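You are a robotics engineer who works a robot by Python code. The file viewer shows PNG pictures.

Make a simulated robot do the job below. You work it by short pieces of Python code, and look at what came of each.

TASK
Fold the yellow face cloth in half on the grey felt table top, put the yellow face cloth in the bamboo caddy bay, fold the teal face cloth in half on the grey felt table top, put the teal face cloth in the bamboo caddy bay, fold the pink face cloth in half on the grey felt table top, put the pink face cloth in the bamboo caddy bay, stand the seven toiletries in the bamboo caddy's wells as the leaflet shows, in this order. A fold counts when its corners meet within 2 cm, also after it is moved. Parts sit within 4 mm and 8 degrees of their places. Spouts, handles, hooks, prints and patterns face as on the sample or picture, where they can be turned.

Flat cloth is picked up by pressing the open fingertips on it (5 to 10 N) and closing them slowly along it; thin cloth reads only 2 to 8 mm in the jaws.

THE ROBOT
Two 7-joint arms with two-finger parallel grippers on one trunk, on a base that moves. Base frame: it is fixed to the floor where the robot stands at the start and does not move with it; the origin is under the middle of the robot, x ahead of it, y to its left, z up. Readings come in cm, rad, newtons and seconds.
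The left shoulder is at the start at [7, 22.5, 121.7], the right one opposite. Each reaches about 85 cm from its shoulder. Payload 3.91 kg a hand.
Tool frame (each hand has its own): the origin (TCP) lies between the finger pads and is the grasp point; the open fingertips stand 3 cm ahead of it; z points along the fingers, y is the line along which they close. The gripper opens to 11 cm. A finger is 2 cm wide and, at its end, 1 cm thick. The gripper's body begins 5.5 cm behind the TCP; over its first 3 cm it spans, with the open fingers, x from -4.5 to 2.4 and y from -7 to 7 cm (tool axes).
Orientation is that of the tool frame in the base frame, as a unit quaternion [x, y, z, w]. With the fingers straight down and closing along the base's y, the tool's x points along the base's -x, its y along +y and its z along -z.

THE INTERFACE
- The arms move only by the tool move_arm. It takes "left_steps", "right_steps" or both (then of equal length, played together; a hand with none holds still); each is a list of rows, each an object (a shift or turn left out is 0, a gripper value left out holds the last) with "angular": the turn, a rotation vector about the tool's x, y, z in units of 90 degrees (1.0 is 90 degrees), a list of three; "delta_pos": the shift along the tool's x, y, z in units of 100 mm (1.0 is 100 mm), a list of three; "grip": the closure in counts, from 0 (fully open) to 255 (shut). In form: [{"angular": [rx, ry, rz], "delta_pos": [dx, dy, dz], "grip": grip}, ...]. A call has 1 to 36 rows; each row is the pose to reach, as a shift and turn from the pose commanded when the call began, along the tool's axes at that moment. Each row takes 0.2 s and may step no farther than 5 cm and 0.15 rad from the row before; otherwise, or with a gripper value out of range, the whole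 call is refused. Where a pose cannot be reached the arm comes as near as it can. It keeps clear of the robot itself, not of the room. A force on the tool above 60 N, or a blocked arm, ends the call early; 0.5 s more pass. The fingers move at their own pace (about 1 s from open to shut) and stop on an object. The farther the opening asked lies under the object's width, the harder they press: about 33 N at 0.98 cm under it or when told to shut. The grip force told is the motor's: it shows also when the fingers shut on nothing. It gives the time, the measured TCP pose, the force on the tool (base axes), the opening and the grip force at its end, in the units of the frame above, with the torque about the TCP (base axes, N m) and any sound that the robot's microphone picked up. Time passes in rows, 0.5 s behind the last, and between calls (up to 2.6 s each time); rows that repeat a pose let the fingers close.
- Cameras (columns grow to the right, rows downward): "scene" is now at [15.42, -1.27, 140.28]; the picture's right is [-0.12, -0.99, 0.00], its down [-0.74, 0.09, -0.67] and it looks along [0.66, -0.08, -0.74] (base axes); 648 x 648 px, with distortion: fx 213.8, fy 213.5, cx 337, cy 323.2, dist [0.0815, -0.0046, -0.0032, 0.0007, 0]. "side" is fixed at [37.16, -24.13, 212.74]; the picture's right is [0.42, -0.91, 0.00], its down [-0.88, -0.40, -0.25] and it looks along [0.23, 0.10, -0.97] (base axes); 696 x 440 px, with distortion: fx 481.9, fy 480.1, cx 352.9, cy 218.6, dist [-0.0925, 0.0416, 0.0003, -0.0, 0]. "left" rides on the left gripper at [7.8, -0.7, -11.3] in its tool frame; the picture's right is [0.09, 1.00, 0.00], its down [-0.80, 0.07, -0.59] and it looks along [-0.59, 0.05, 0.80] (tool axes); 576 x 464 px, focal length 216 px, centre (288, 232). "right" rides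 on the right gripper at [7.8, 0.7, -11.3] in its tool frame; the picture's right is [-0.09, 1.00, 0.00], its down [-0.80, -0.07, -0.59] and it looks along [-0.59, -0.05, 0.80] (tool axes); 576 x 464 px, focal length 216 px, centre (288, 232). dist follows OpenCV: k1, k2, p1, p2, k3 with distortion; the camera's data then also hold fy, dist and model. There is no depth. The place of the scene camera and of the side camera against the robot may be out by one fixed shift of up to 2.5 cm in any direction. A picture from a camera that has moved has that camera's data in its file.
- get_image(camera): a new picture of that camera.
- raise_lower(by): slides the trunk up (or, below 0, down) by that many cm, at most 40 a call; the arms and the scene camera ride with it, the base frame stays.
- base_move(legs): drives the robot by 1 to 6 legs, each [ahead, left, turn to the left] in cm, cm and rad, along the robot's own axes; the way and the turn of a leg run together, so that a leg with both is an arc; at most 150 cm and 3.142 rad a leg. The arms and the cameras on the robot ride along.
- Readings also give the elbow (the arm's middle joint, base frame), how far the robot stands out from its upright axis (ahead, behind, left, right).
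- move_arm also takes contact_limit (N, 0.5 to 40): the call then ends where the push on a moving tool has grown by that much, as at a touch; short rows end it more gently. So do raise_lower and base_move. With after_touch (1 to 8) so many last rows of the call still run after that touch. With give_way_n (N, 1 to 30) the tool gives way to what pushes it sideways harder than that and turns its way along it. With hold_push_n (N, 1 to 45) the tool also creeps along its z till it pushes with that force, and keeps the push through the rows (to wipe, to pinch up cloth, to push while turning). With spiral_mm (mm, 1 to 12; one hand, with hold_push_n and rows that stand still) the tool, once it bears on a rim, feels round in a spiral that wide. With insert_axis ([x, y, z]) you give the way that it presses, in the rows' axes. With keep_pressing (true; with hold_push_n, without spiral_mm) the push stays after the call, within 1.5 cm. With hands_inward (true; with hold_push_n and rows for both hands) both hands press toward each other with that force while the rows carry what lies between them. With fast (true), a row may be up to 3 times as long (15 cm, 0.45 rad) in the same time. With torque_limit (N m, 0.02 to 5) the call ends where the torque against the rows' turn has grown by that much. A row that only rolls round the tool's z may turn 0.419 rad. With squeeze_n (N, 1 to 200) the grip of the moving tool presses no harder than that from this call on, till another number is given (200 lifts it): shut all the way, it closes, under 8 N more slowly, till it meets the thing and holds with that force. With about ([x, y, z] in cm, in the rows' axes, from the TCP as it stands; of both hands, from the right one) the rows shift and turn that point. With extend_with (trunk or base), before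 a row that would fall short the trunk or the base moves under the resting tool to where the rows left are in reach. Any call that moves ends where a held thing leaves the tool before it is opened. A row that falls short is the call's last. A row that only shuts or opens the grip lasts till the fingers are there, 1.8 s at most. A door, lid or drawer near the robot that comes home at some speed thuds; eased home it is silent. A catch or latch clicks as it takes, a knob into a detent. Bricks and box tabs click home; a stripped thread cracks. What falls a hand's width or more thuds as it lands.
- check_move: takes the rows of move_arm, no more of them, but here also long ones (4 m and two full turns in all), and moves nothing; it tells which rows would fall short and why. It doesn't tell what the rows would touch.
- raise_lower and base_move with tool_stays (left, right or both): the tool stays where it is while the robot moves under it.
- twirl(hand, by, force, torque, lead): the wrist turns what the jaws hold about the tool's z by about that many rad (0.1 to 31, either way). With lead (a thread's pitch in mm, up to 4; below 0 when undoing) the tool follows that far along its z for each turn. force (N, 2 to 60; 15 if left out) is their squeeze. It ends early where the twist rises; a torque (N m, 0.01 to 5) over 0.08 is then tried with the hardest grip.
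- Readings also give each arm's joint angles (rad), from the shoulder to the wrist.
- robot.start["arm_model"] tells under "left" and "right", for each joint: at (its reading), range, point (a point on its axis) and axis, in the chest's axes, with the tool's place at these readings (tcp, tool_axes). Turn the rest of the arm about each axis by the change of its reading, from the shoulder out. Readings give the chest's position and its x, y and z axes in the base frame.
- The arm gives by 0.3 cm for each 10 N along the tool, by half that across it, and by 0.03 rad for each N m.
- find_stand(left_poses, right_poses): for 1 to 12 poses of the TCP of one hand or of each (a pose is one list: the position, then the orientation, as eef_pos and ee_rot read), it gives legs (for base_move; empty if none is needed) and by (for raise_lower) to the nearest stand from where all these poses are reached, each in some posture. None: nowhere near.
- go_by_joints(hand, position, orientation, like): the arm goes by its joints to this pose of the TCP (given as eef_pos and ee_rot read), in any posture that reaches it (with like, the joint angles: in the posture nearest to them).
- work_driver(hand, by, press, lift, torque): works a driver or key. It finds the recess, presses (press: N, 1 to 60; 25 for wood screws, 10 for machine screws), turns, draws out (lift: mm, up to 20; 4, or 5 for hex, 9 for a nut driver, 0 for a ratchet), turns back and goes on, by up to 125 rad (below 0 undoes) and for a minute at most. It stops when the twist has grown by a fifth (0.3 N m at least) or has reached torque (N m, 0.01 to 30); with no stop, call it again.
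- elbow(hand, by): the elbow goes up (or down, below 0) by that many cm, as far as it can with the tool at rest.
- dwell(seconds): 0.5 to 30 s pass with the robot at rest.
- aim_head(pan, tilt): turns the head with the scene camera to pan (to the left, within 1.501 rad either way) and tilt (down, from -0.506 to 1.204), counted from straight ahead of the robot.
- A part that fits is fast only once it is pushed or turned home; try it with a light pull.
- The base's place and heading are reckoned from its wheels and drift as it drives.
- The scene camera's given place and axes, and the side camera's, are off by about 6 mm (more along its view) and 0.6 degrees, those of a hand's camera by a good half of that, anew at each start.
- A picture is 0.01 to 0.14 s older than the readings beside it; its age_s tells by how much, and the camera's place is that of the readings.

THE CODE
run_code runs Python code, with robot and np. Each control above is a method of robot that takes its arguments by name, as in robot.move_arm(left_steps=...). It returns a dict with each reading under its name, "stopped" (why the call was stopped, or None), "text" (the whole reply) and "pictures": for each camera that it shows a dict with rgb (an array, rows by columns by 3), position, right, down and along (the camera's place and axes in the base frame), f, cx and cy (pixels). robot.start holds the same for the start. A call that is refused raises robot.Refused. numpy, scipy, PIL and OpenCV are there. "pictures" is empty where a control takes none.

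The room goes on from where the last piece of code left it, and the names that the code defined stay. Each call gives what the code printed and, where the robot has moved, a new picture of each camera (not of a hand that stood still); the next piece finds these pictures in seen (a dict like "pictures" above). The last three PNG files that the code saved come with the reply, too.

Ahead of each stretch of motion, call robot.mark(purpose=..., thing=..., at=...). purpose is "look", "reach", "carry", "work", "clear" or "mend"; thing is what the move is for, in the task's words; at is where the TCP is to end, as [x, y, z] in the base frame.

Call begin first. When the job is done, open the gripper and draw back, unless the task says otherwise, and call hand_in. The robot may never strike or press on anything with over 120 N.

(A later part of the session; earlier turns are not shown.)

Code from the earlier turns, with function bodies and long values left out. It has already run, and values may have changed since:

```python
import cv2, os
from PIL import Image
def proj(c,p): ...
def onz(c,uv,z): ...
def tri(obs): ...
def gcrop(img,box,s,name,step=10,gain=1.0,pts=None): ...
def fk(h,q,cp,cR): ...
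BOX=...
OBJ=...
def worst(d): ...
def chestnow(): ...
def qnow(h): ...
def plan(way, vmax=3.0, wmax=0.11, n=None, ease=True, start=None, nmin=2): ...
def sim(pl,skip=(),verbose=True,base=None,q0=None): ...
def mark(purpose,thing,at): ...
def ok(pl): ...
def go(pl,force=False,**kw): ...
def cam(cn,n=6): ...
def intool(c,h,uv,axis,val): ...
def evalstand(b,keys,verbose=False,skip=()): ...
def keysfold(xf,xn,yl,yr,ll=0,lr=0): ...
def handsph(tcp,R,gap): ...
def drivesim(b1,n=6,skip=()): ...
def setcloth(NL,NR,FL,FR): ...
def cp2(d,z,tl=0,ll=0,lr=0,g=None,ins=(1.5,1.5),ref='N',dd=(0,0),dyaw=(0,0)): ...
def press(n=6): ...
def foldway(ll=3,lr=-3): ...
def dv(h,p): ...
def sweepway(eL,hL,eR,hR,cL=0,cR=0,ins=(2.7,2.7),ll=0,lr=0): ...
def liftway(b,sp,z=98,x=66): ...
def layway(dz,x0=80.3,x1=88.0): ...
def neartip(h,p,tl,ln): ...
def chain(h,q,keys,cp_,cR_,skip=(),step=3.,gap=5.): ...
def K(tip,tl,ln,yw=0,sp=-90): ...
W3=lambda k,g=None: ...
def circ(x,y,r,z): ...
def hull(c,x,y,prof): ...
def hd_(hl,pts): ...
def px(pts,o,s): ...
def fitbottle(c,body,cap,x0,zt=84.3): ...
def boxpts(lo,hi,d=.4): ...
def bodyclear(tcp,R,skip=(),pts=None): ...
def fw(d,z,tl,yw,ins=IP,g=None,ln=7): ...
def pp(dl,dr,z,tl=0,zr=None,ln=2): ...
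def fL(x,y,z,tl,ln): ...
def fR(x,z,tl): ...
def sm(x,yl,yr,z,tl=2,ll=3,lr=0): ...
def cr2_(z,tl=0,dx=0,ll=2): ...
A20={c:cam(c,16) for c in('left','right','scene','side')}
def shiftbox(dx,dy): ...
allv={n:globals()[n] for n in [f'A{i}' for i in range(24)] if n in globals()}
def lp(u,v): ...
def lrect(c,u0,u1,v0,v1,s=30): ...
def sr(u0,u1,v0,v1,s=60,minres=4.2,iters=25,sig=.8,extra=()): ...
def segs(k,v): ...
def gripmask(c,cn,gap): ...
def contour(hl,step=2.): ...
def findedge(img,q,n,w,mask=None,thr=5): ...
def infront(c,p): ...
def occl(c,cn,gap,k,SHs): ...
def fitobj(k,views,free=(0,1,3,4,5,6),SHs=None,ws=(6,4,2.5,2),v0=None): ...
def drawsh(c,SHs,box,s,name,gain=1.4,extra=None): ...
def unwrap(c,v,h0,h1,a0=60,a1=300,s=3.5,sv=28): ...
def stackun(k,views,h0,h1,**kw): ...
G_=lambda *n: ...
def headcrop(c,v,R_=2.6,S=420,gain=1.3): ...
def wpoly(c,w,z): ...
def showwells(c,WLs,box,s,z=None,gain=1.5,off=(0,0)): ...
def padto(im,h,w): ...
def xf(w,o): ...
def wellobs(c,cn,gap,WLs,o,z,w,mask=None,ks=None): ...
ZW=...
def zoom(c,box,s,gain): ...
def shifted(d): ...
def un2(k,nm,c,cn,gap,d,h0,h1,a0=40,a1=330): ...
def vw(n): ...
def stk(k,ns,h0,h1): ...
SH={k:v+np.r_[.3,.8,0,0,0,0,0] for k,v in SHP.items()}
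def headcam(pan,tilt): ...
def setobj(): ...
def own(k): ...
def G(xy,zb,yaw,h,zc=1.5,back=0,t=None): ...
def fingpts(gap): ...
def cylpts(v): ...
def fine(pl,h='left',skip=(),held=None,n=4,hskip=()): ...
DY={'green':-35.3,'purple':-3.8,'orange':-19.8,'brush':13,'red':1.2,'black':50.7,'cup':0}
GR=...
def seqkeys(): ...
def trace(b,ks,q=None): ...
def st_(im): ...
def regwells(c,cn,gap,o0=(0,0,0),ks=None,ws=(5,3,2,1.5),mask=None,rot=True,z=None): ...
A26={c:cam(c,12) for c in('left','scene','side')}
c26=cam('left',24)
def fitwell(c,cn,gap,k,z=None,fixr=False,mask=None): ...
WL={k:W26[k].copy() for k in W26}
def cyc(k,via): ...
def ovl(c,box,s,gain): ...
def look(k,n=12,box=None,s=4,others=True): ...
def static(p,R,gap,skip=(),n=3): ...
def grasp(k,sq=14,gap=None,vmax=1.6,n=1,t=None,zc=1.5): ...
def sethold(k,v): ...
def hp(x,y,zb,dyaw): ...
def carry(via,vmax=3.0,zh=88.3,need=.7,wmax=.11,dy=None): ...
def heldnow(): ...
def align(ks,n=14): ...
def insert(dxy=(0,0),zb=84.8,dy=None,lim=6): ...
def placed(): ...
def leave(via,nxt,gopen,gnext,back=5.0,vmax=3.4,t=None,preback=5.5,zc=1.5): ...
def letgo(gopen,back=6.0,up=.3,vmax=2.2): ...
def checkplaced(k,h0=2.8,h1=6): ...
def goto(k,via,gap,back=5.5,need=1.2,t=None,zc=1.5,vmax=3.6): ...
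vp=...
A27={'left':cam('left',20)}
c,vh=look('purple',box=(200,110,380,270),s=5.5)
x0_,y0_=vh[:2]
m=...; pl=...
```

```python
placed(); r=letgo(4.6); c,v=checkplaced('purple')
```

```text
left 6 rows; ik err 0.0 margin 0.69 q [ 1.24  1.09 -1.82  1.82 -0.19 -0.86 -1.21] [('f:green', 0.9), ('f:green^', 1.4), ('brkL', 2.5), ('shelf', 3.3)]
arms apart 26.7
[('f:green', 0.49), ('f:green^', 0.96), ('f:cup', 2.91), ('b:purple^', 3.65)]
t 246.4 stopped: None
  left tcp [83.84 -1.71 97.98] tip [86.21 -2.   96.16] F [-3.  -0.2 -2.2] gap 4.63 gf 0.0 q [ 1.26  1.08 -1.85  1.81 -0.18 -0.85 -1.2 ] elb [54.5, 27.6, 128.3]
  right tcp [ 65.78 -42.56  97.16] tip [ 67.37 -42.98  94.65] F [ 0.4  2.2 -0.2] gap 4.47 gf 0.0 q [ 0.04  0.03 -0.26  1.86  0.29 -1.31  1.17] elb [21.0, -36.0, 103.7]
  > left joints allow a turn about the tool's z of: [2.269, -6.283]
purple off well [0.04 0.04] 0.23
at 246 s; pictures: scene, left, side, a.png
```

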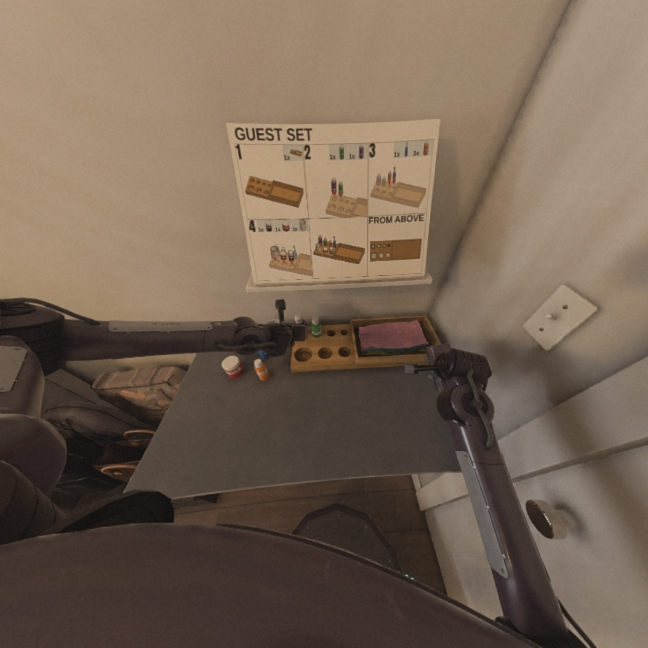

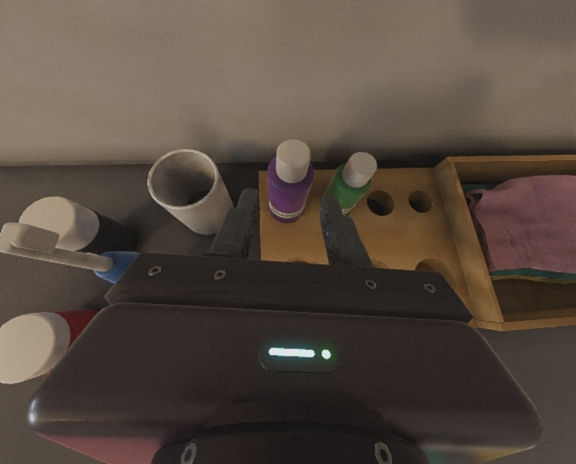

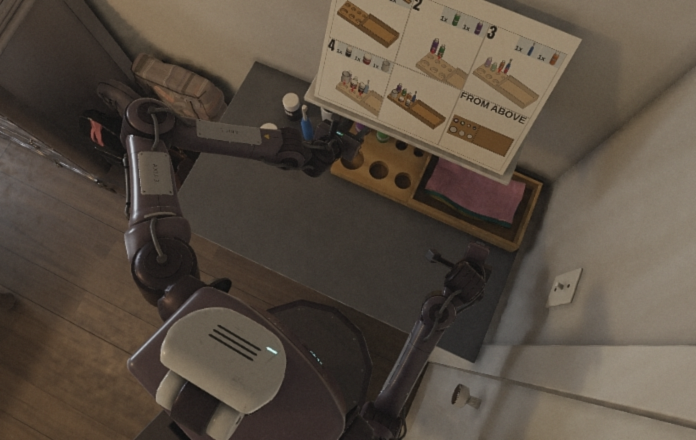

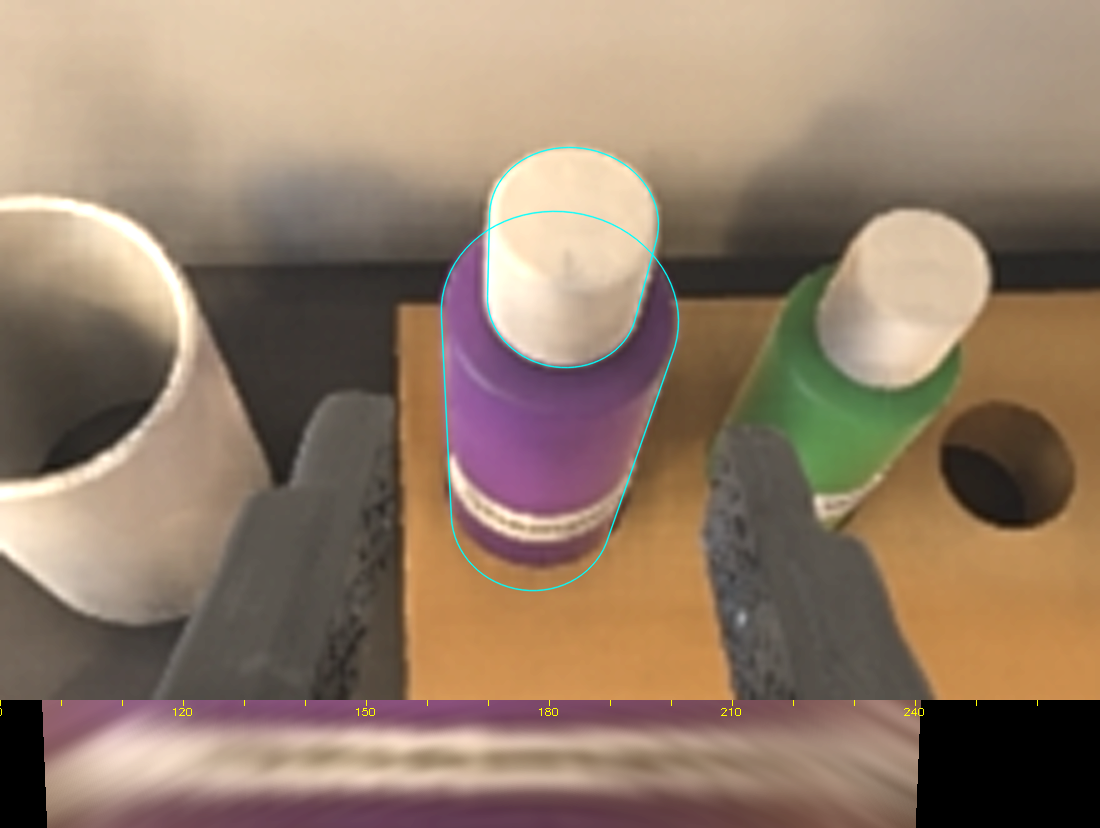

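```python
A28={'left':cam('left',24)}; allv['A28']=A28
vb=SH['brush']; vP=vb-np.r_[.2,.85,0,0,0,0,0]
HV=[(A20['right'],vP),(A27['left'],vb),(A28['left'],vb),(c26,vb)]
Image.fromarray(np.vstack([np.hstack([headcrop(c_,v_,2.0,560) for c_,v_ in HV[:2]]),np.hstack([headcrop(c_,v_,2.0,560) for c_,v_ in HV[2:]])])).save('a.png')
```

```text
at 246 s; pictures: a.png
```

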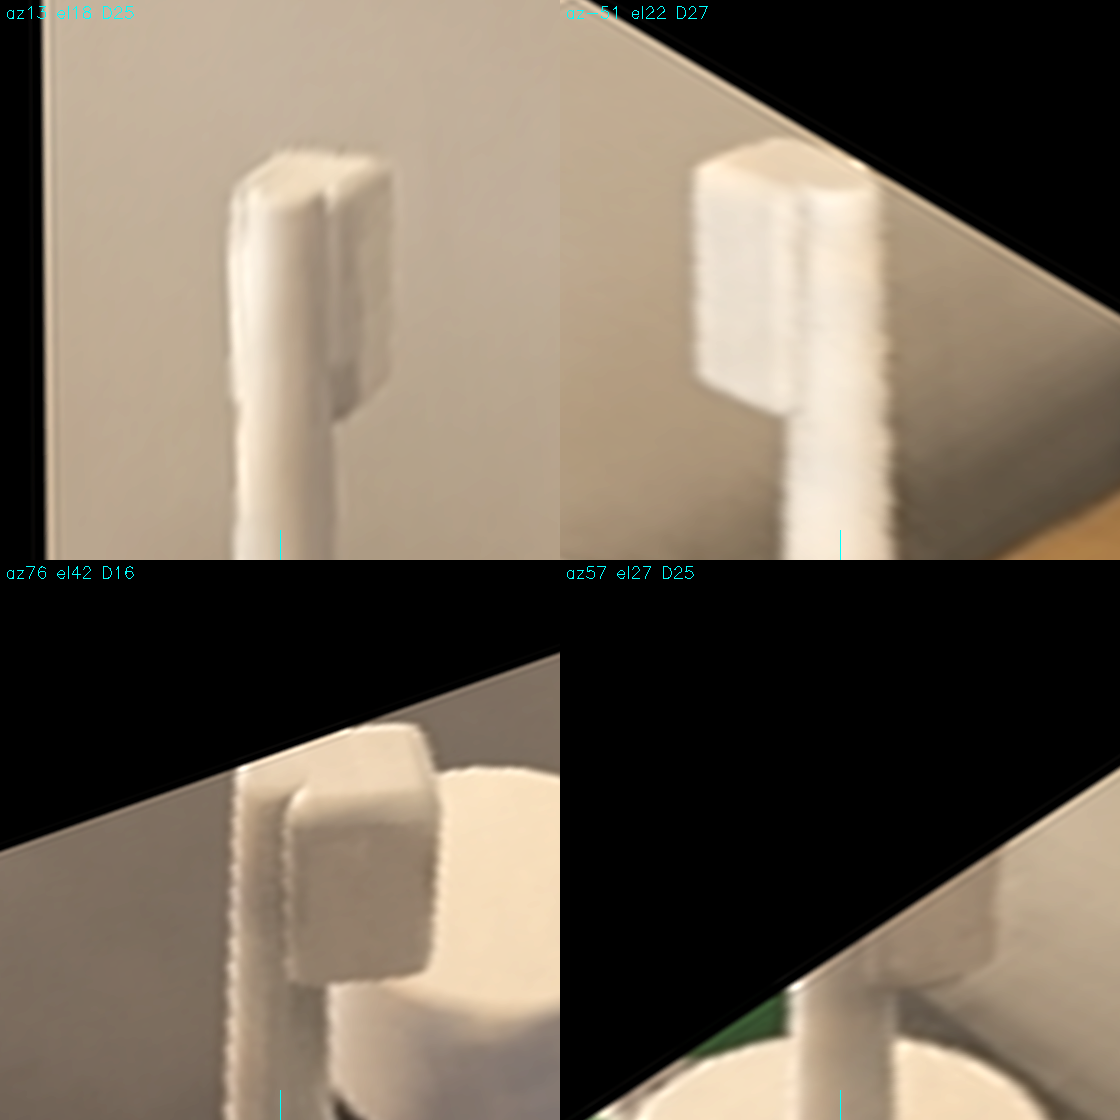

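```python
def evalbrush(a,b,c,t,h,verbose=True):
    v=SH['brush']; w=WL['brush']; d=c-(173.5-(a-b)); g=lambda xy,z,yw,bk=0:G(xy,z,yw,h,back=bk,t=t)
    ks=[K([80,-1,96.5],t,0,(a-7)/2,-180),g(v[:2],84.3,a,5.5),g(v[:2],84.3,a),g(v[:2],88,a-3),g((81,2),89.5,a*.6+b*.4),g((85,-13),89.3,a*.15+b*.85),g(w[:2],88.3,b),g(w[:2],85,b),g(w[:2],85,(b+c)/2),g(w[:2],85,c),g(w[:2],85,(d+c)/2),g(w[:2],85,d),g(w[:2],85,d,6)]
    print('a,b,c,d',a,b,c,d,'t',t); q=qnow('left'); c1,c2=chestnow(); Qs=[]; cls={}; em=0
    for i,kk in enumerate(ks):
        q,Q,cl_,e=chain('left',q,[kk],c1,c2,skip=('pink',)+own('brush')); Qs.append(Q); em=max(em,e)
        if verbose:
            print(' ',i,q,fk('left',q,c1,c2)[2][3].round(0),worst(cl_),round(e,2),end=' '); static(*kk,4.2,skip=own('brush'),n=2)
    return ks
ks=evalbrush(70,-40,24,52,7.2)
static(*ks[2],2.7,skip=[x_ for x_ in list(OBJ)+list(BOX) if x_!='brush^^'],n=2)
```

```text
a,b,c,d 70 -40 24 -39.5 t 52
  0 [ 0.52  0.63 -0.77  1.72 -1.02 -1.7  -0.63] [ 51.  20. 113.] ('shelf', 5.7) 0.0 [('f:purple', 6.05), ('f:purple^', 6.34)]
  1 [ 0.52  0.53 -0.63  1.39 -0.48 -1.92 -0.81] [ 51.  17. 111.] ('shelf', 4.7) 0.01 [('f:orange^', 3.0), ('f:orange', 3.29)]
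  2 [ 0.52  0.6  -0.69  1.29 -0.44 -1.77 -0.81] [ 51.  19. 112.] ('shelf', 6.0) 0.0 [('b:orange^', 2.15), ('f:cup', 2.16)]
  3 [ 0.48  0.63 -0.61  1.43 -0.44 -1.82 -0.9 ] [ 50.  20. 112.] ('shelf', 4.2) 0.0 [('f:cup', 2.92), ('b:brush^^', 3.09)]
  4 [ 0.59  0.89 -0.98  1.8  -0.56 -1.46 -0.95] [ 51.  25. 117.] ('shelf', 4.4) 0.0 [('f:purple', 4.54), ('f:purple^', 5.0)]
  5 [ 1.11  0.88 -1.64  1.67 -0.2  -0.7  -1.44] [ 57.  23. 124.] ('shelf', 4.8) 0.0 [('f:green^', 1.89), ('f:green', 2.12)]
  6 [ 1.17  0.69 -1.66  1.33 -0.23 -0.31 -1.6 ] [ 59.  18. 124.] ('shelf', 1.1) 0.0 [('b:green^', 2.49), ('f:green^', 4.07)]
  7 [ 1.12  0.65 -1.68  1.25 -0.16 -0.28 -1.63] [ 59.  17. 122.] ('shelf', 2.1) 0.0 [('f:bayL', 0.83), ('b:green', 1.25)]
  8 [ 1.03  0.48 -1.54  1.23 -0.23 -0.88 -1.34] [ 59.  12. 119.] ('shelf', 3.7) 0.0 [('f:bayL', 0.79), ('f:pink', 2.64)]
  9 [ 0.97  0.15 -1.31  0.86 -0.25 -1.3  -1.17] [ 57.   3. 117.] ('shelf', 5.7) 0.0 [('f:bayL', 0.88), ('f:bayF', 2.29)]
  10 [ 1.04  0.48 -1.55  1.22 -0.24 -0.88 -1.31] [ 59.  12. 120.] ('shelf', 5.3) 0.0 [('f:bayL', 0.79), ('f:pink', 2.64)]
  11 [ 1.14  0.64 -1.72  1.25 -0.15 -0.29 -1.6 ] [ 59.  16. 123.] ('shelf', 3.1) 0.0 [('f:bayL', 0.83), ('b:green', 1.28)]
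  12 [ 1.18  0.84 -1.71  1.54 -0.18 -0.39 -1.59] [ 58.  22. 125.] ('shelf', 2.8) 0.0 [('f:green', 3.48), ('f:green^', 3.51)]
[('f:brush^^', 1.36), ('b:orange^', 2.15)]
at 246 s; pictures: none, as the robot has not moved
```

```python
ks=evalbrush(60,-42,30,52,7.4)
v=SH['brush']
for a in(56,60,64,68):
    g=lambda bk:G(v[:2],84.3,a,7.4,back=bk)
    pl=plan({'left':[W3(K([80.5,-.5,96.5],52,0,a*.45,-180),4.8),W3(g(5)),W3(g(0)),W3(G(v[:2],88,a-3,7.4))]},vmax=3,wmax=.125); q=sim(pl,skip=own('brush')); print(a,ok(pl))
```

```text
a,b,c,d 60 -42 30 -41.5 t 52
  0 [ 0.57  0.71 -0.85  1.76 -1.05 -1.6  -0.59] [ 51.  21. 114.] ('shelf', 6.1) 0.0 [('f:purple', 6.26), ('f:purple^', 6.57)]
  1 [ 0.44  0.59 -0.6   1.52 -0.68 -1.85 -0.74] [ 49.  19. 111.] ('shelf', 5.1) 0.0 [('f:orange^', 2.18), ('f:orange', 2.99)]
  2 [ 0.5   0.68 -0.71  1.39 -0.64 -1.68 -0.71] [ 50.  21. 113.] ('shelf', 5.9) 0.0 [('b:orange^', 1.01), ('f:orange^', 1.76)]
  3 [ 0.44  0.7  -0.59  1.52 -0.68 -1.72 -0.79] [ 49.  22. 113.] ('shelf', 4.0) 0.0 [('f:cup', 2.94), ('b:brush^^', 3.09)]
  4 [ 0.75  0.99 -1.19  1.84 -0.64 -1.33 -0.82] [ 52.  27. 121.] ('shelf', 4.3) 0.0 [('f:purple', 4.72), ('f:purple^', 5.11)]
  5 [ 1.19  0.9  -1.72  1.67 -0.19 -0.63 -1.43] [ 57.  23. 126.] ('shelf', 4.3) 0.0 [('f:green^', 1.96), ('f:green', 2.19)]
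  6 [ 1.23  0.69 -1.73  1.33 -0.21 -0.27 -1.57] [ 60.  18. 125.] ('shelf', 0.6) 0.0 [('b:green^', 2.56), ('f:green^', 4.1)]
  7 [ 1.17  0.65 -1.76  1.24 -0.14 -0.24 -1.6 ] [ 59.  17. 123.] ('shelf', 1.5) 0.0 [('f:bayL', 1.04), ('b:green^', 1.04)]
  8 [ 1.06  0.46 -1.57  1.22 -0.27 -0.91 -1.25] [ 59.  12. 120.] ('shelf', 3.1) 0.0 [('f:bayL', 0.99), ('f:pink', 2.74)]
  9 [ 0.99  0.07 -1.28  0.73 -0.3  -1.34 -1.08] [ 57.   0. 118.] ('shelf', 5.2) 0.0 [('f:bayL', 1.16), ('f:bayF', 2.23)]
  10 [ 1.08  0.46 -1.59  1.21 -0.28 -0.91 -1.22] [ 59.  11. 120.] ('shelf', 4.9) 0.0 [('f:bayL', 0.99), ('f:pink', 2.74)]
  11 [ 1.2   0.64 -1.8   1.25 -0.13 -0.25 -1.56] [ 60.  16. 124.] ('shelf', 2.4) 0.0 [('f:bayL', 1.03), ('b:green^', 1.1)]
  12 [ 1.25  0.84 -1.8   1.54 -0.16 -0.33 -1.56] [ 58.  22. 126.] ('shelf', 2.2) 0.0 [('f:green^', 3.31), ('f:green', 3.45)]
left 14 rows; ik err 0.0 margin 0.17 q [ 0.42  0.74 -0.59  1.58 -0.73 -1.68 -0.78] [('orange^', 1.3), ('f:orange^', 1.8), ('f:cup', 2.3), ('f:orange', 2.6)]
arms apart 17.4
56 (True, 'every row is in reach')
left 15 rows; ik err 0.01 margin 0.14 q [ 0.42  0.71 -0.59  1.55 -0.61 -1.73 -0.85] [('orange^', 1.6), ('f:orange^', 2.0), ('f:cup', 2.3), ('f:orange', 2.6)]
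arms apart 16.9
60 (True, 'every row is in reach')
left 15 rows; ik err 0.01 margin 0.1 q [ 0.44  0.68 -0.6   1.52 -0.52 -1.77 -0.89] [('orange^', 2.0), ('f:orange^', 2.3), ('f:cup', 2.4), ('f:orange', 2.7)]
arms apart 16.5
64 (True, 'every row is in reach')
left 16 rows; ik err 0.01 margin 0.07 q [ 0.46  0.66 -0.61  1.48 -0.43 -1.81 -0.93] [('f:cup', 2.2), ('orange^', 2.4), ('f:orange^', 2.5), ('f:orange', 2.8)]
arms apart 16.1
68 (True, 'every row is in reach')
at 246 s; pictures: scene, side
```

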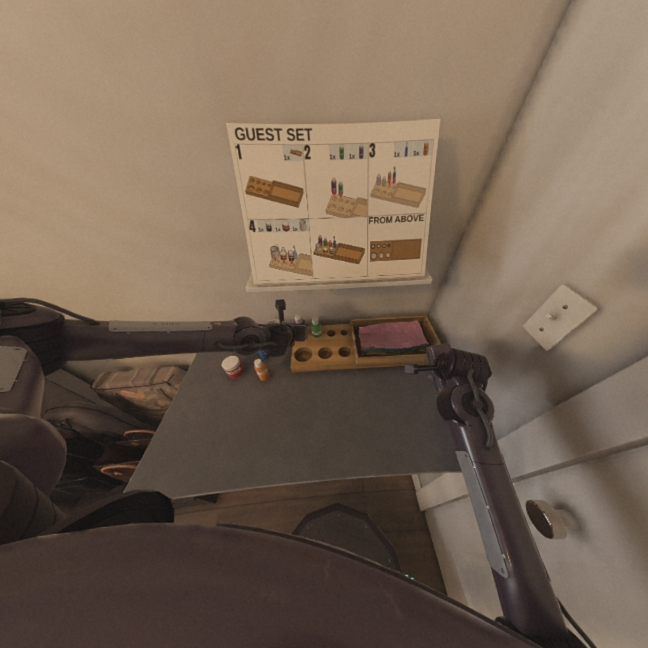

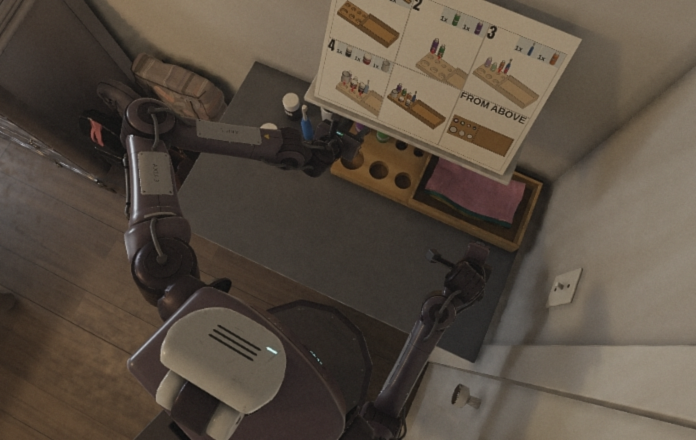

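```python
GR['brush'].update(h=7.2,yp=66)
r=goto('brush',[K([81.5,.5,96.3],52,0,28,-180)],4.8,back=5.0)
if r:
    c,vb=look('brush',box=(170,0,410,260),s=4)
    Image.fromarray(headcrop(c,vb,2.0,600)).save('b.png'); cb1=c
```

```text
left 13 rows; ik err 0.01 margin 0.12 q [ 0.47  0.57 -0.63  1.46 -0.52 -1.89 -0.81] [('f:brush^', 2.3), ('f:brush^^', 2.6), ('f:brush', 2.7), ('f:orange^', 2.8)]
arms apart 17.9
[('f:brush^', 2.02), ('f:orange^', 2.24), ('f:brush^^', 2.3), ('f:brush', 2.52)]
t 249.4 stopped: None
  left tcp [80.39  6.52 95.56] tip [81.36  8.67 93.71] F [1.2 1.1 0.8] gap 4.63 gf 0.0 q [ 0.47  0.47 -0.46  1.38 -0.97 -1.95 -0.49] elb [49.5, 15.6, 110.1]
  right tcp [ 65.76 -42.57  97.15] tip [ 67.35 -42.98  94.64] F [0.3 2.5 0. ] gap 4.47 gf 0.0 q [ 0.04  0.03 -0.26  1.86  0.29 -1.31  1.17] elb [21.0, -36.0, 103.7]
  > left joints allow a turn about the tool's z of: [2.618, 0.0]
brush [82.54 11.25] moved [0.02 0.01] 0.34 [72]
at 249 s; pictures: scene, left, side, a.png, b.png
```

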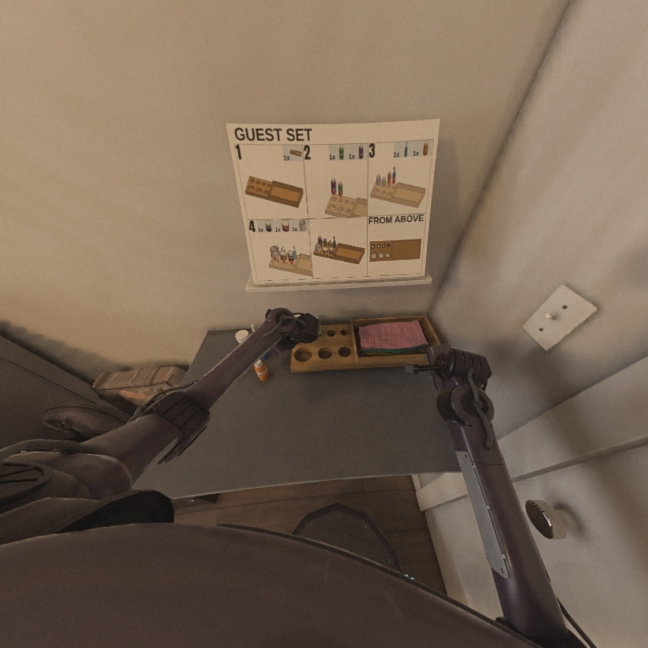

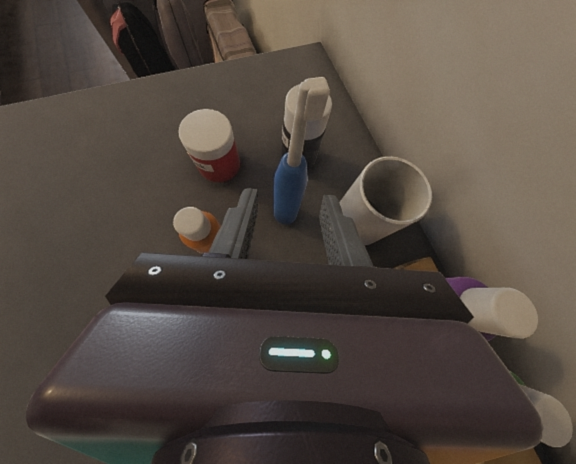

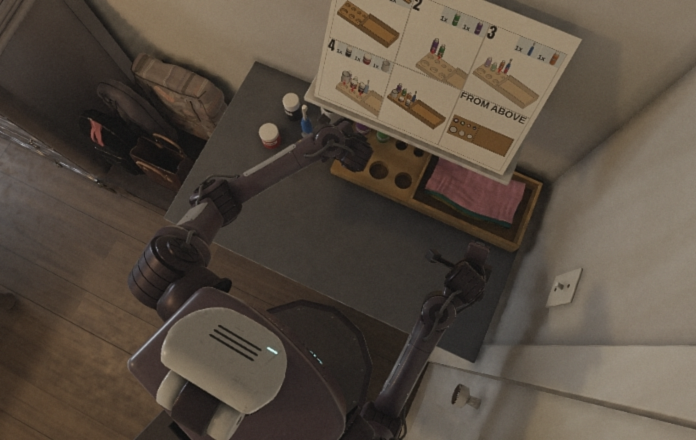

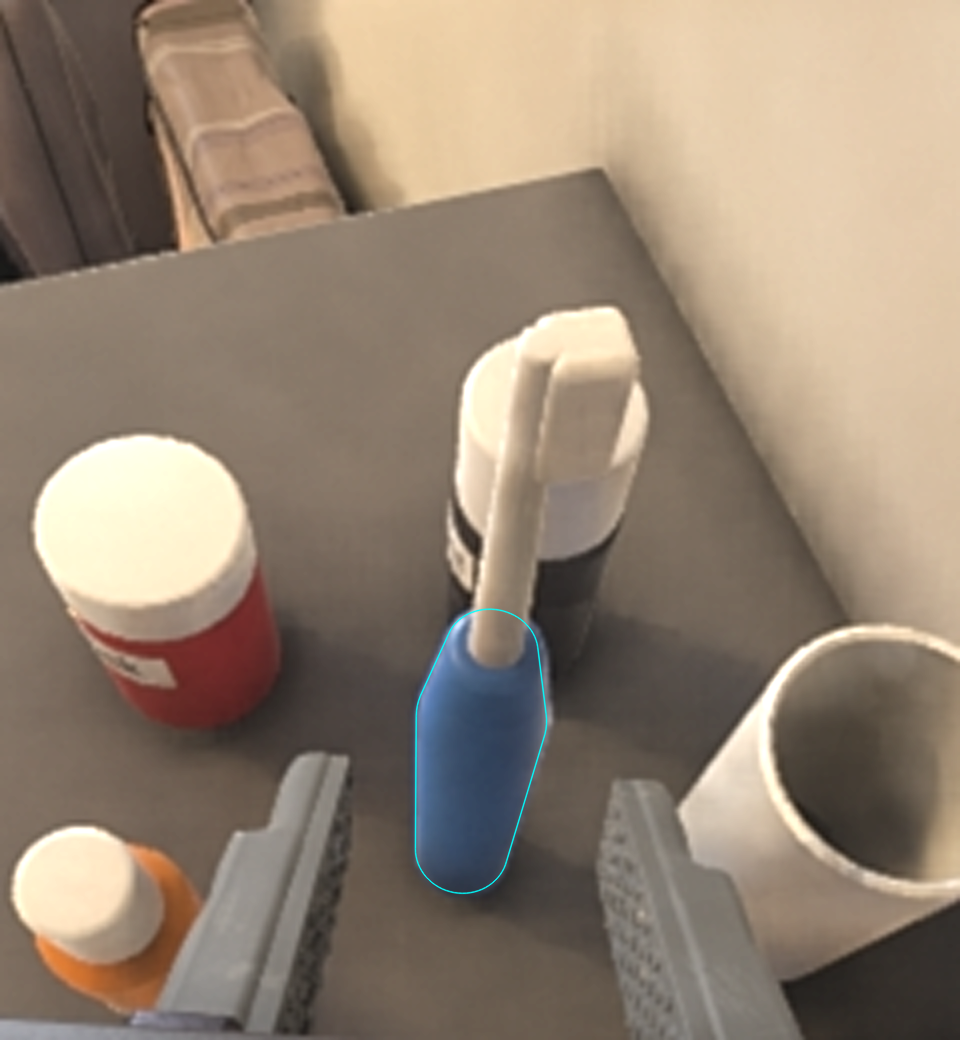

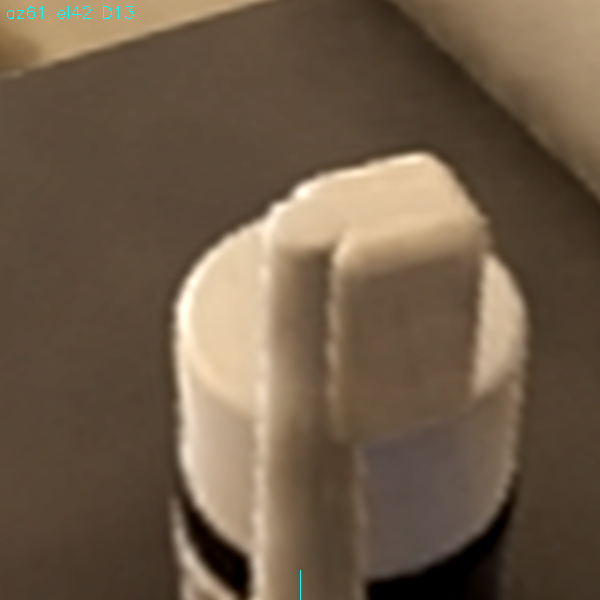

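```python
SH['brush'][:2]=vb[:2]; setobj()
r=grasp('brush')
c,vh=look('brush',box=(170,40,410,270),s=4.2); cb2=c
Image.fromarray(headcrop(c,vh,2.0,600)).save('b.png')
```

```text
left 6 rows; ik err 0.01 margin 0.09 q [ 0.51  0.61 -0.64  1.32 -0.69 -1.75 -0.64] [('orange^', 1.9), ('f:cup', 2.2), ('f:orange^', 2.4), ('f:orange', 2.7)]
arms apart 22.6
[('f:brush', 0.92), ('f:brush^', 1.11), ('b:orange^', 1.64), ('f:orange^', 1.96)]
t 252.6 stopped: None
  left tcp [82.07 10.18 92.43] tip [83.03 12.35 90.59] F [2.1 2.  1.1] gap 2.73 gf 11.2 q [ 0.54  0.56 -0.6   1.26 -0.96 -1.77 -0.43] elb [51.1, 17.7, 112.1]
  right tcp [ 65.77 -42.57  97.15] tip [ 67.36 -42.99  94.64] F [ 0.4  2.6 -0.1] gap 4.47 gf 0.1 q [ 0.04  0.03 -0.26  1.86  0.29 -1.31  1.17] elb [21.0, -36.0, 103.7]
  > left joints allow a turn about the tool's z of: [2.967, 0.0]
brush [82.49 11.23] moved [-0.05 -0.02] 0.53 [28]
at 253 s; pictures: scene, left, side, a.png, b.png
```

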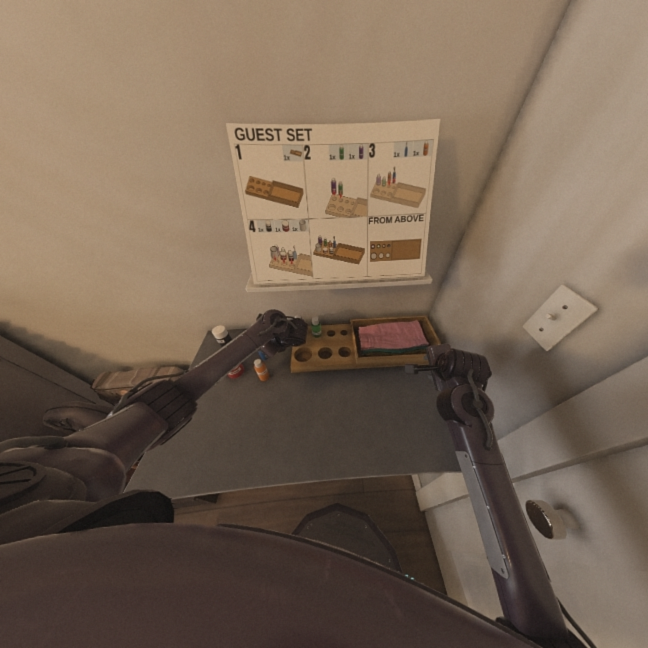

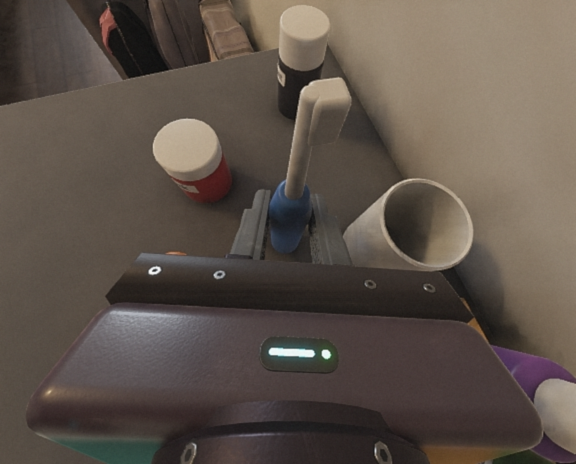

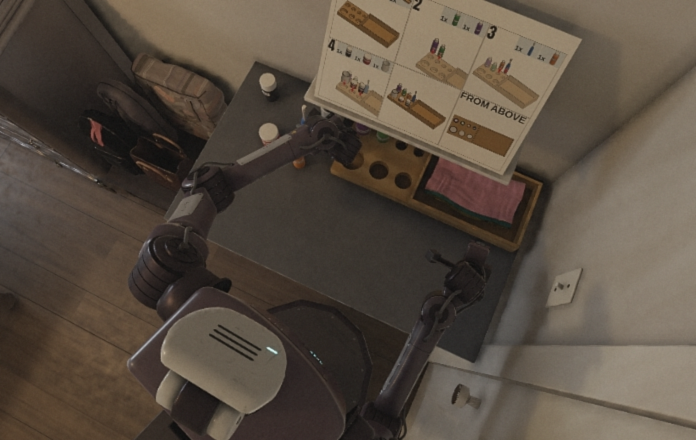

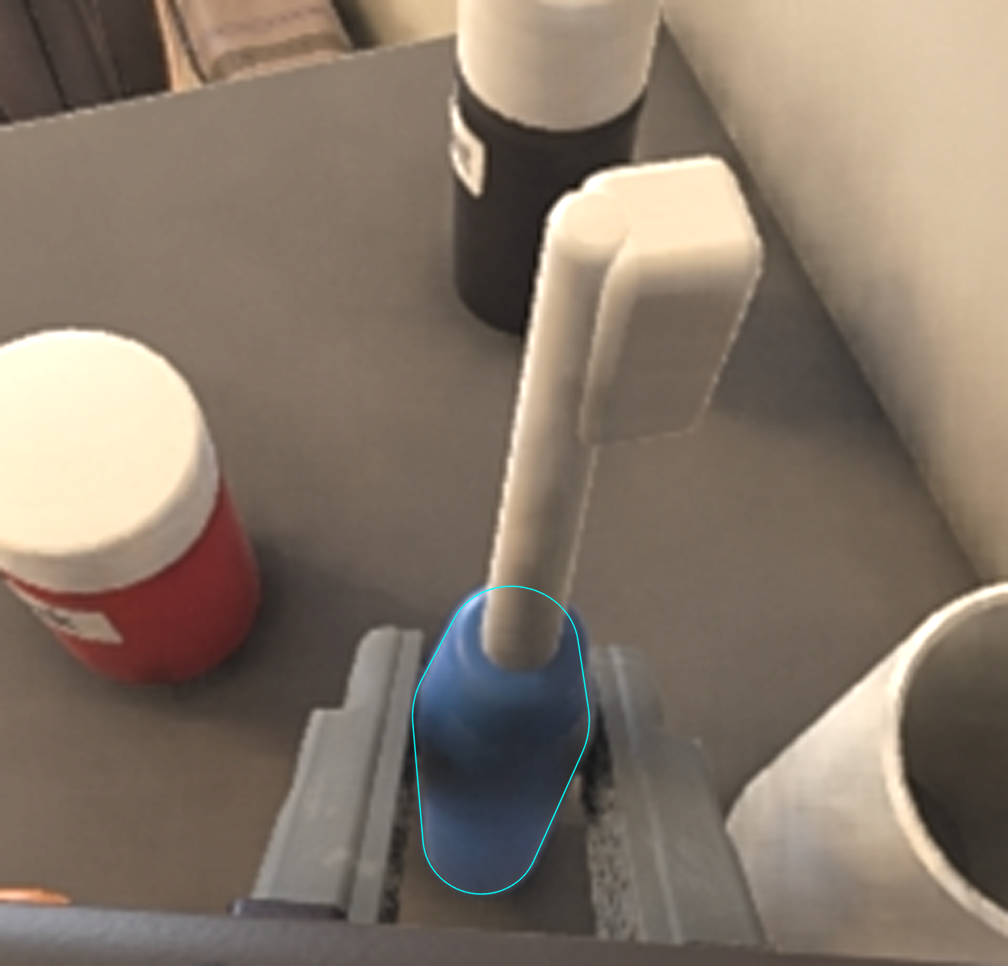

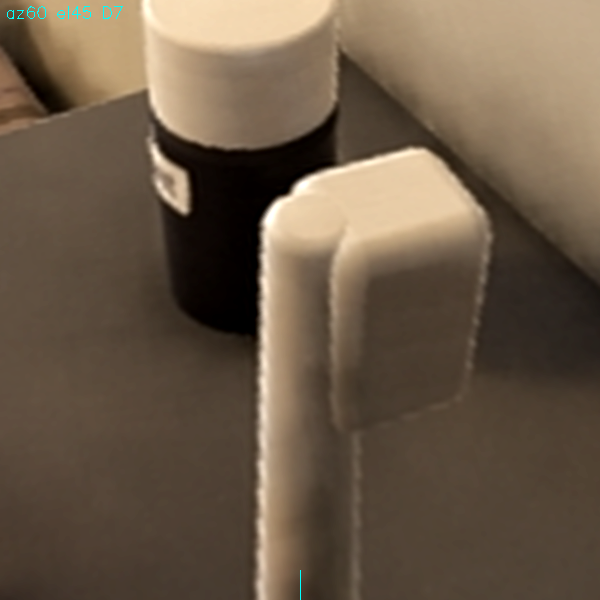

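```python
A29={c:cam(c,16) for c in('left','scene','side')}; allv['A29']=A29
a_=A26['side']['rgb']; b_=A29['side']['rgb']
Image.fromarray(np.vstack([np.clip(cv2.resize(i[50:260,190:560],None,fx=2.9,fy=2.9,interpolation=cv2.INTER_CUBIC)*1.8,0,255).astype(np.uint8) for i in(a_,b_)])).save('a.png')
p,e=tri([(A29['left'],(304,20)),(A29['side'],(267.5,80))]); print(p,e, onz(A29['left'],(304,20),92.86))
v0=SH['black'].copy(); v0[:2]=onz(A29['left'],(304,20),92.86)[:2]
S_=dict(SH); S_['black']=v0
vk,obs,e=fitobj('black',[(A29['left'],'left',2.7)],free=(0,1),SHs=S_); print(vk,e)
S_['black']=vk
drawsh(A29['left'],S_,(130,0,490,280),3.2,'b.png',1.5)
Image.fromarray(np.vstack([unwrap(A29['left'],vk,3,6,120,300,6,40),unwrap(cb1,SH['black'],3,6,120,300,6,40)])).save('c.png')
```

```text
[90.   26.47 93.17] [0.39, 0.39] [89.79 26.88 92.86]
[89.82 26.7  84.3   2.26  5.9   2.25  8.56] 0.18
at 253 s; pictures: a.png, b.png, c.png
```

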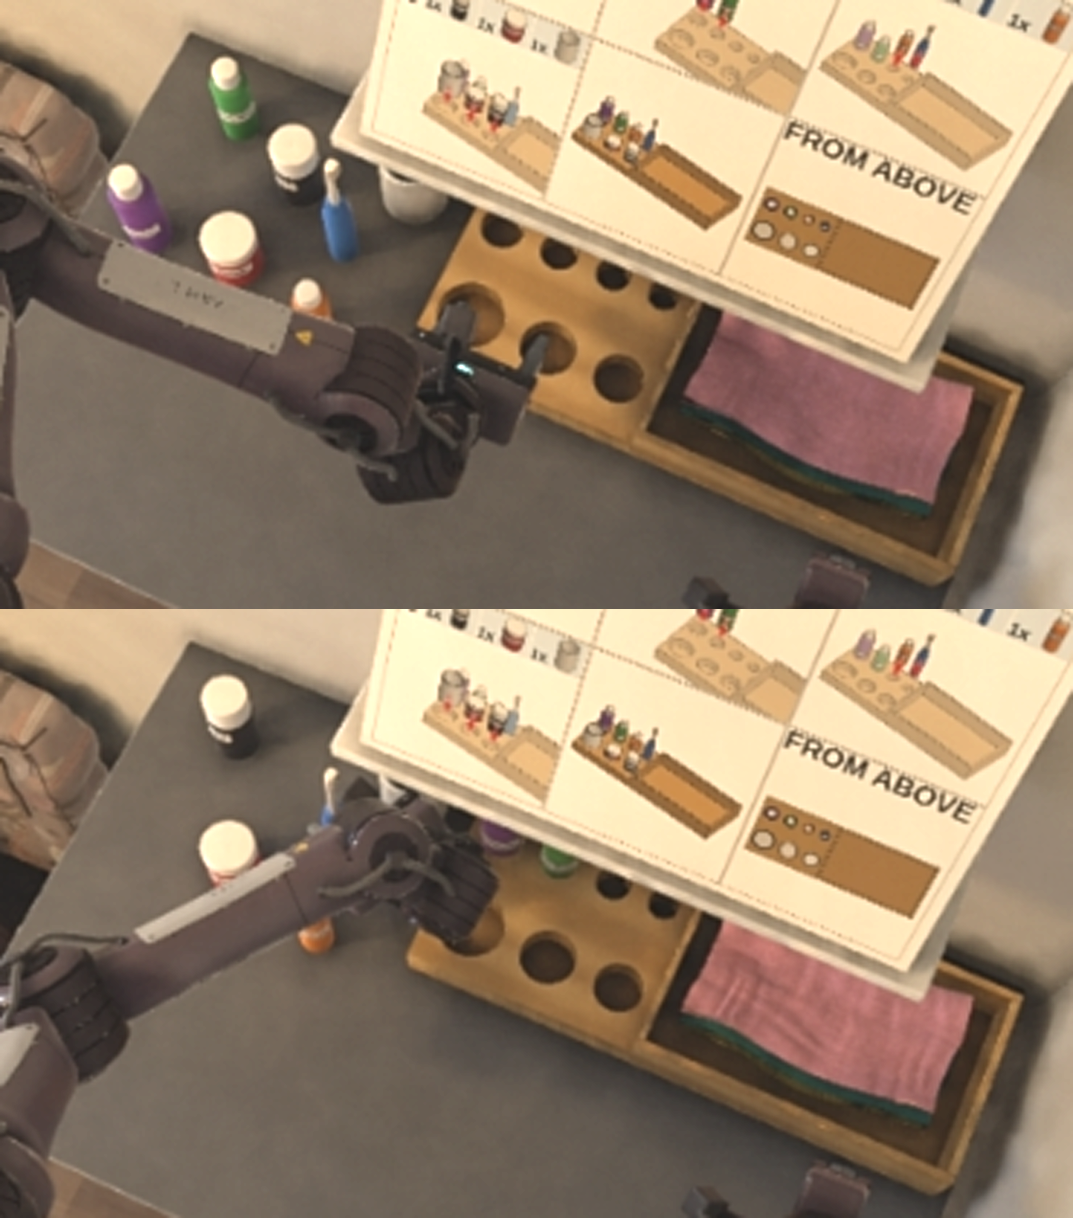

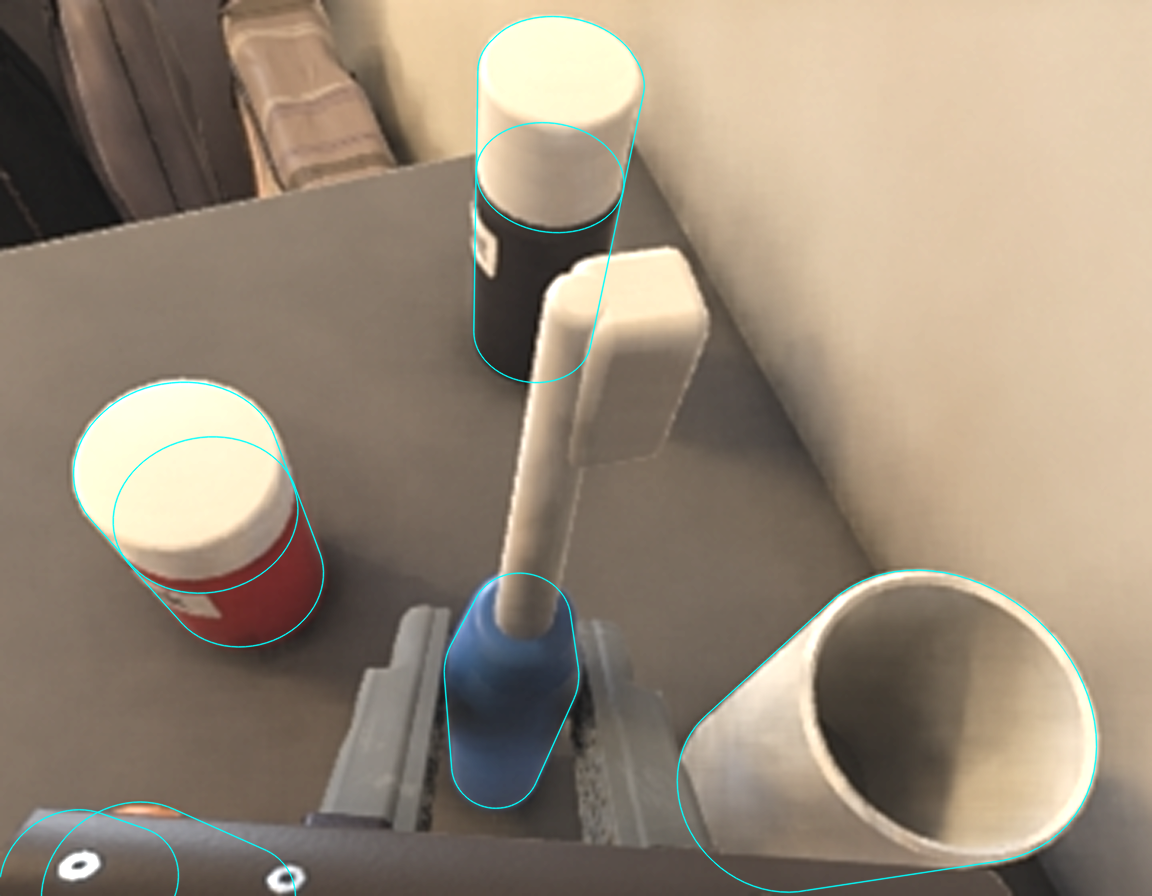

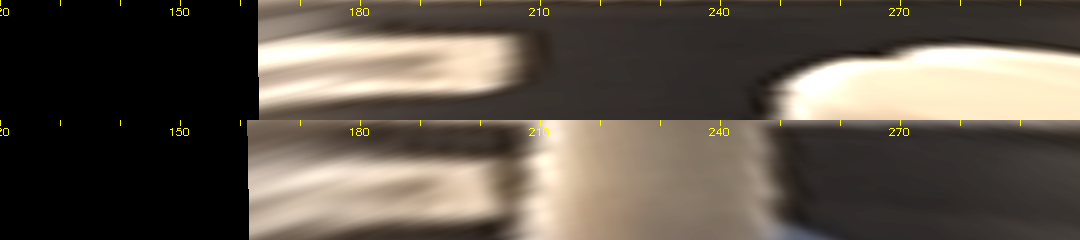

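```python
SH['black'][:2]=vk[:2]; setobj()
vh[:2]=(vh[:2]+vb[:2])/2
sethold('brush',vh); x0_,y0_=vh[:2]; DY['brush']=-106
pl,m=carry([(x0_,y0_-.1,86.5,0),(82,8.5,89.3,.06),(80.8,0,89.8,.35),(83.5,-12.5,89.7,.78),(87.6,-17.9,89.0,.97)],wmax=.125)
mark('carry','toothbrush',pl['left'][2][-1][0])
if m>.7:
    r=go(pl)
    if r: d=align(['orange'])
```

```text
left 19 rows; ik err 0.01 margin 0.14 q [ 1.37  0.66 -1.98  1.35 -0.13 -0.3  -1.4 ] [('shelf', 0.1), ('leaf1', 1.4), ('orange^', 2.7), ('brkL', 2.7)]
arms apart 18.0
[('h:block', 0.8), ('h:bayL', 1.62), ('b:orange^', 2.28), ('b:green^', 2.52), ('f:cup', 2.9)]
t 257.0 stopped: None
  left tcp [ 88.87 -18.56  96.58] tip [ 90.7  -20.07  94.74] F [-2.8 -0.2 -2.5] gap 2.73 gf 12.0 q [ 1.42  0.65 -2.05  1.37 -0.1  -0.3  -1.35] elb [60.9, 16.1, 129.0]
  right tcp [ 65.75 -42.59  97.15] tip [ 67.34 -43.01  94.64] F [ 0.4  2.3 -0.1] gap 4.47 gf 0.1 q [ 0.04  0.03 -0.26  1.87  0.29 -1.31  1.17] elb [20.9, -36.0, 103.7]
  > left joints allow a turn about the tool's z of: [1.92, -6.283]
held told [ 89.76 -19.29  88.45] seen [ 89.67 -19.24] 0.08
lean deg [0.08 0.11] yaw -105.6
Traceback (most recent call last):
  File "code185", line 8, in <module>
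    if r: d=align(['orange'])
            ~~~~~^^^^^^^^^^^^
  File "code170", line 13, in align
    o,cnt,e=regwells(c,'left',g,ks=ks,ws=(3,2,1.5),mask=cv2.dilate(m,np.ones((5,5),np.uint8)),rot=False); print('wells off',o,cnt,e)
            ~~~~~~~~^^^^^^^^^^^^^^^^^^^^^^^^^^^^^^^^^^^^^^^^^^^^^^^^^^^^^^^^^^^^^^^^^^^^^^^^^^^^^^^^^^^^
  File "code159", line 11, in regwells
    s=least_squares(f,o,jn,loss='soft_l1',f_scale=.5,max_nfev=8); o=s.x
  File "code159", line 9, in <lambda>
    f=lambda x:np.r_[np.concatenate([hd_(wpoly(c,xf(WL[k],x),z),e) for k,e in obs]),(x[2]-o0[2])*(1 if rot else 100)]
                     ~~~~~~~~~~~~~~^^^^^^^^^^^^^^^^^^^^^^^^^^^^^^^^^^^^^^^^^^^^^^^^
ValueError: need at least one array to concatenate
at 257 s; pictures: scene, left, side
```

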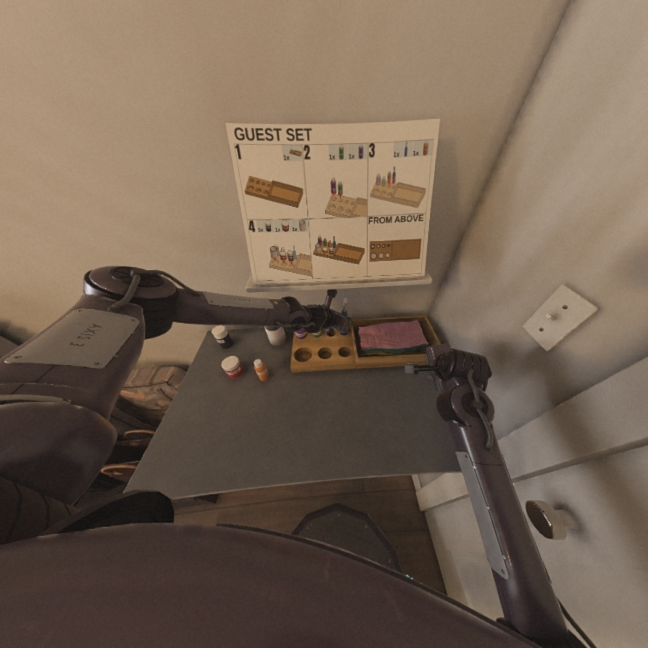

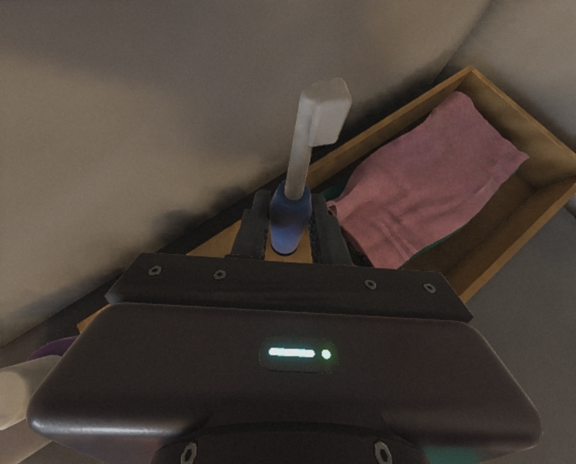

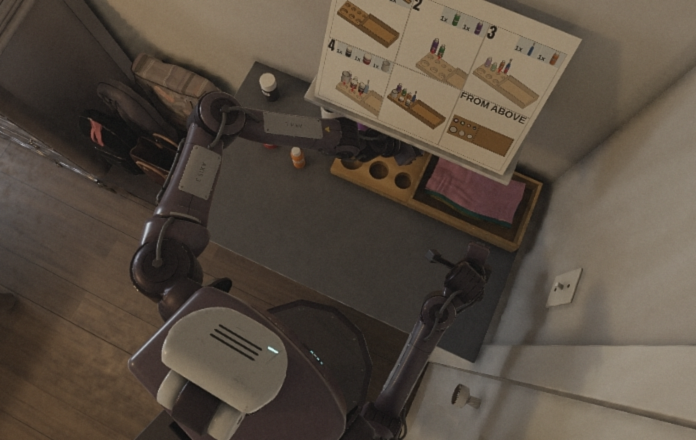

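```python
d=align([])
c=cam('left',16); gcrop(c['rgb'],(255,215,325,270),14,'b.png',10,2.4,pts=proj(c,circ(*WL['brush'],ZW)[::3]))
```

```text
held told [ 89.76 -19.29  88.45] seen [ 89.67 -19.23] 0.04
lean deg [0.08 0.11] yaw -105.6
to go [ 0.03 -0.07]
at 257 s; pictures: a.png, b.png
```

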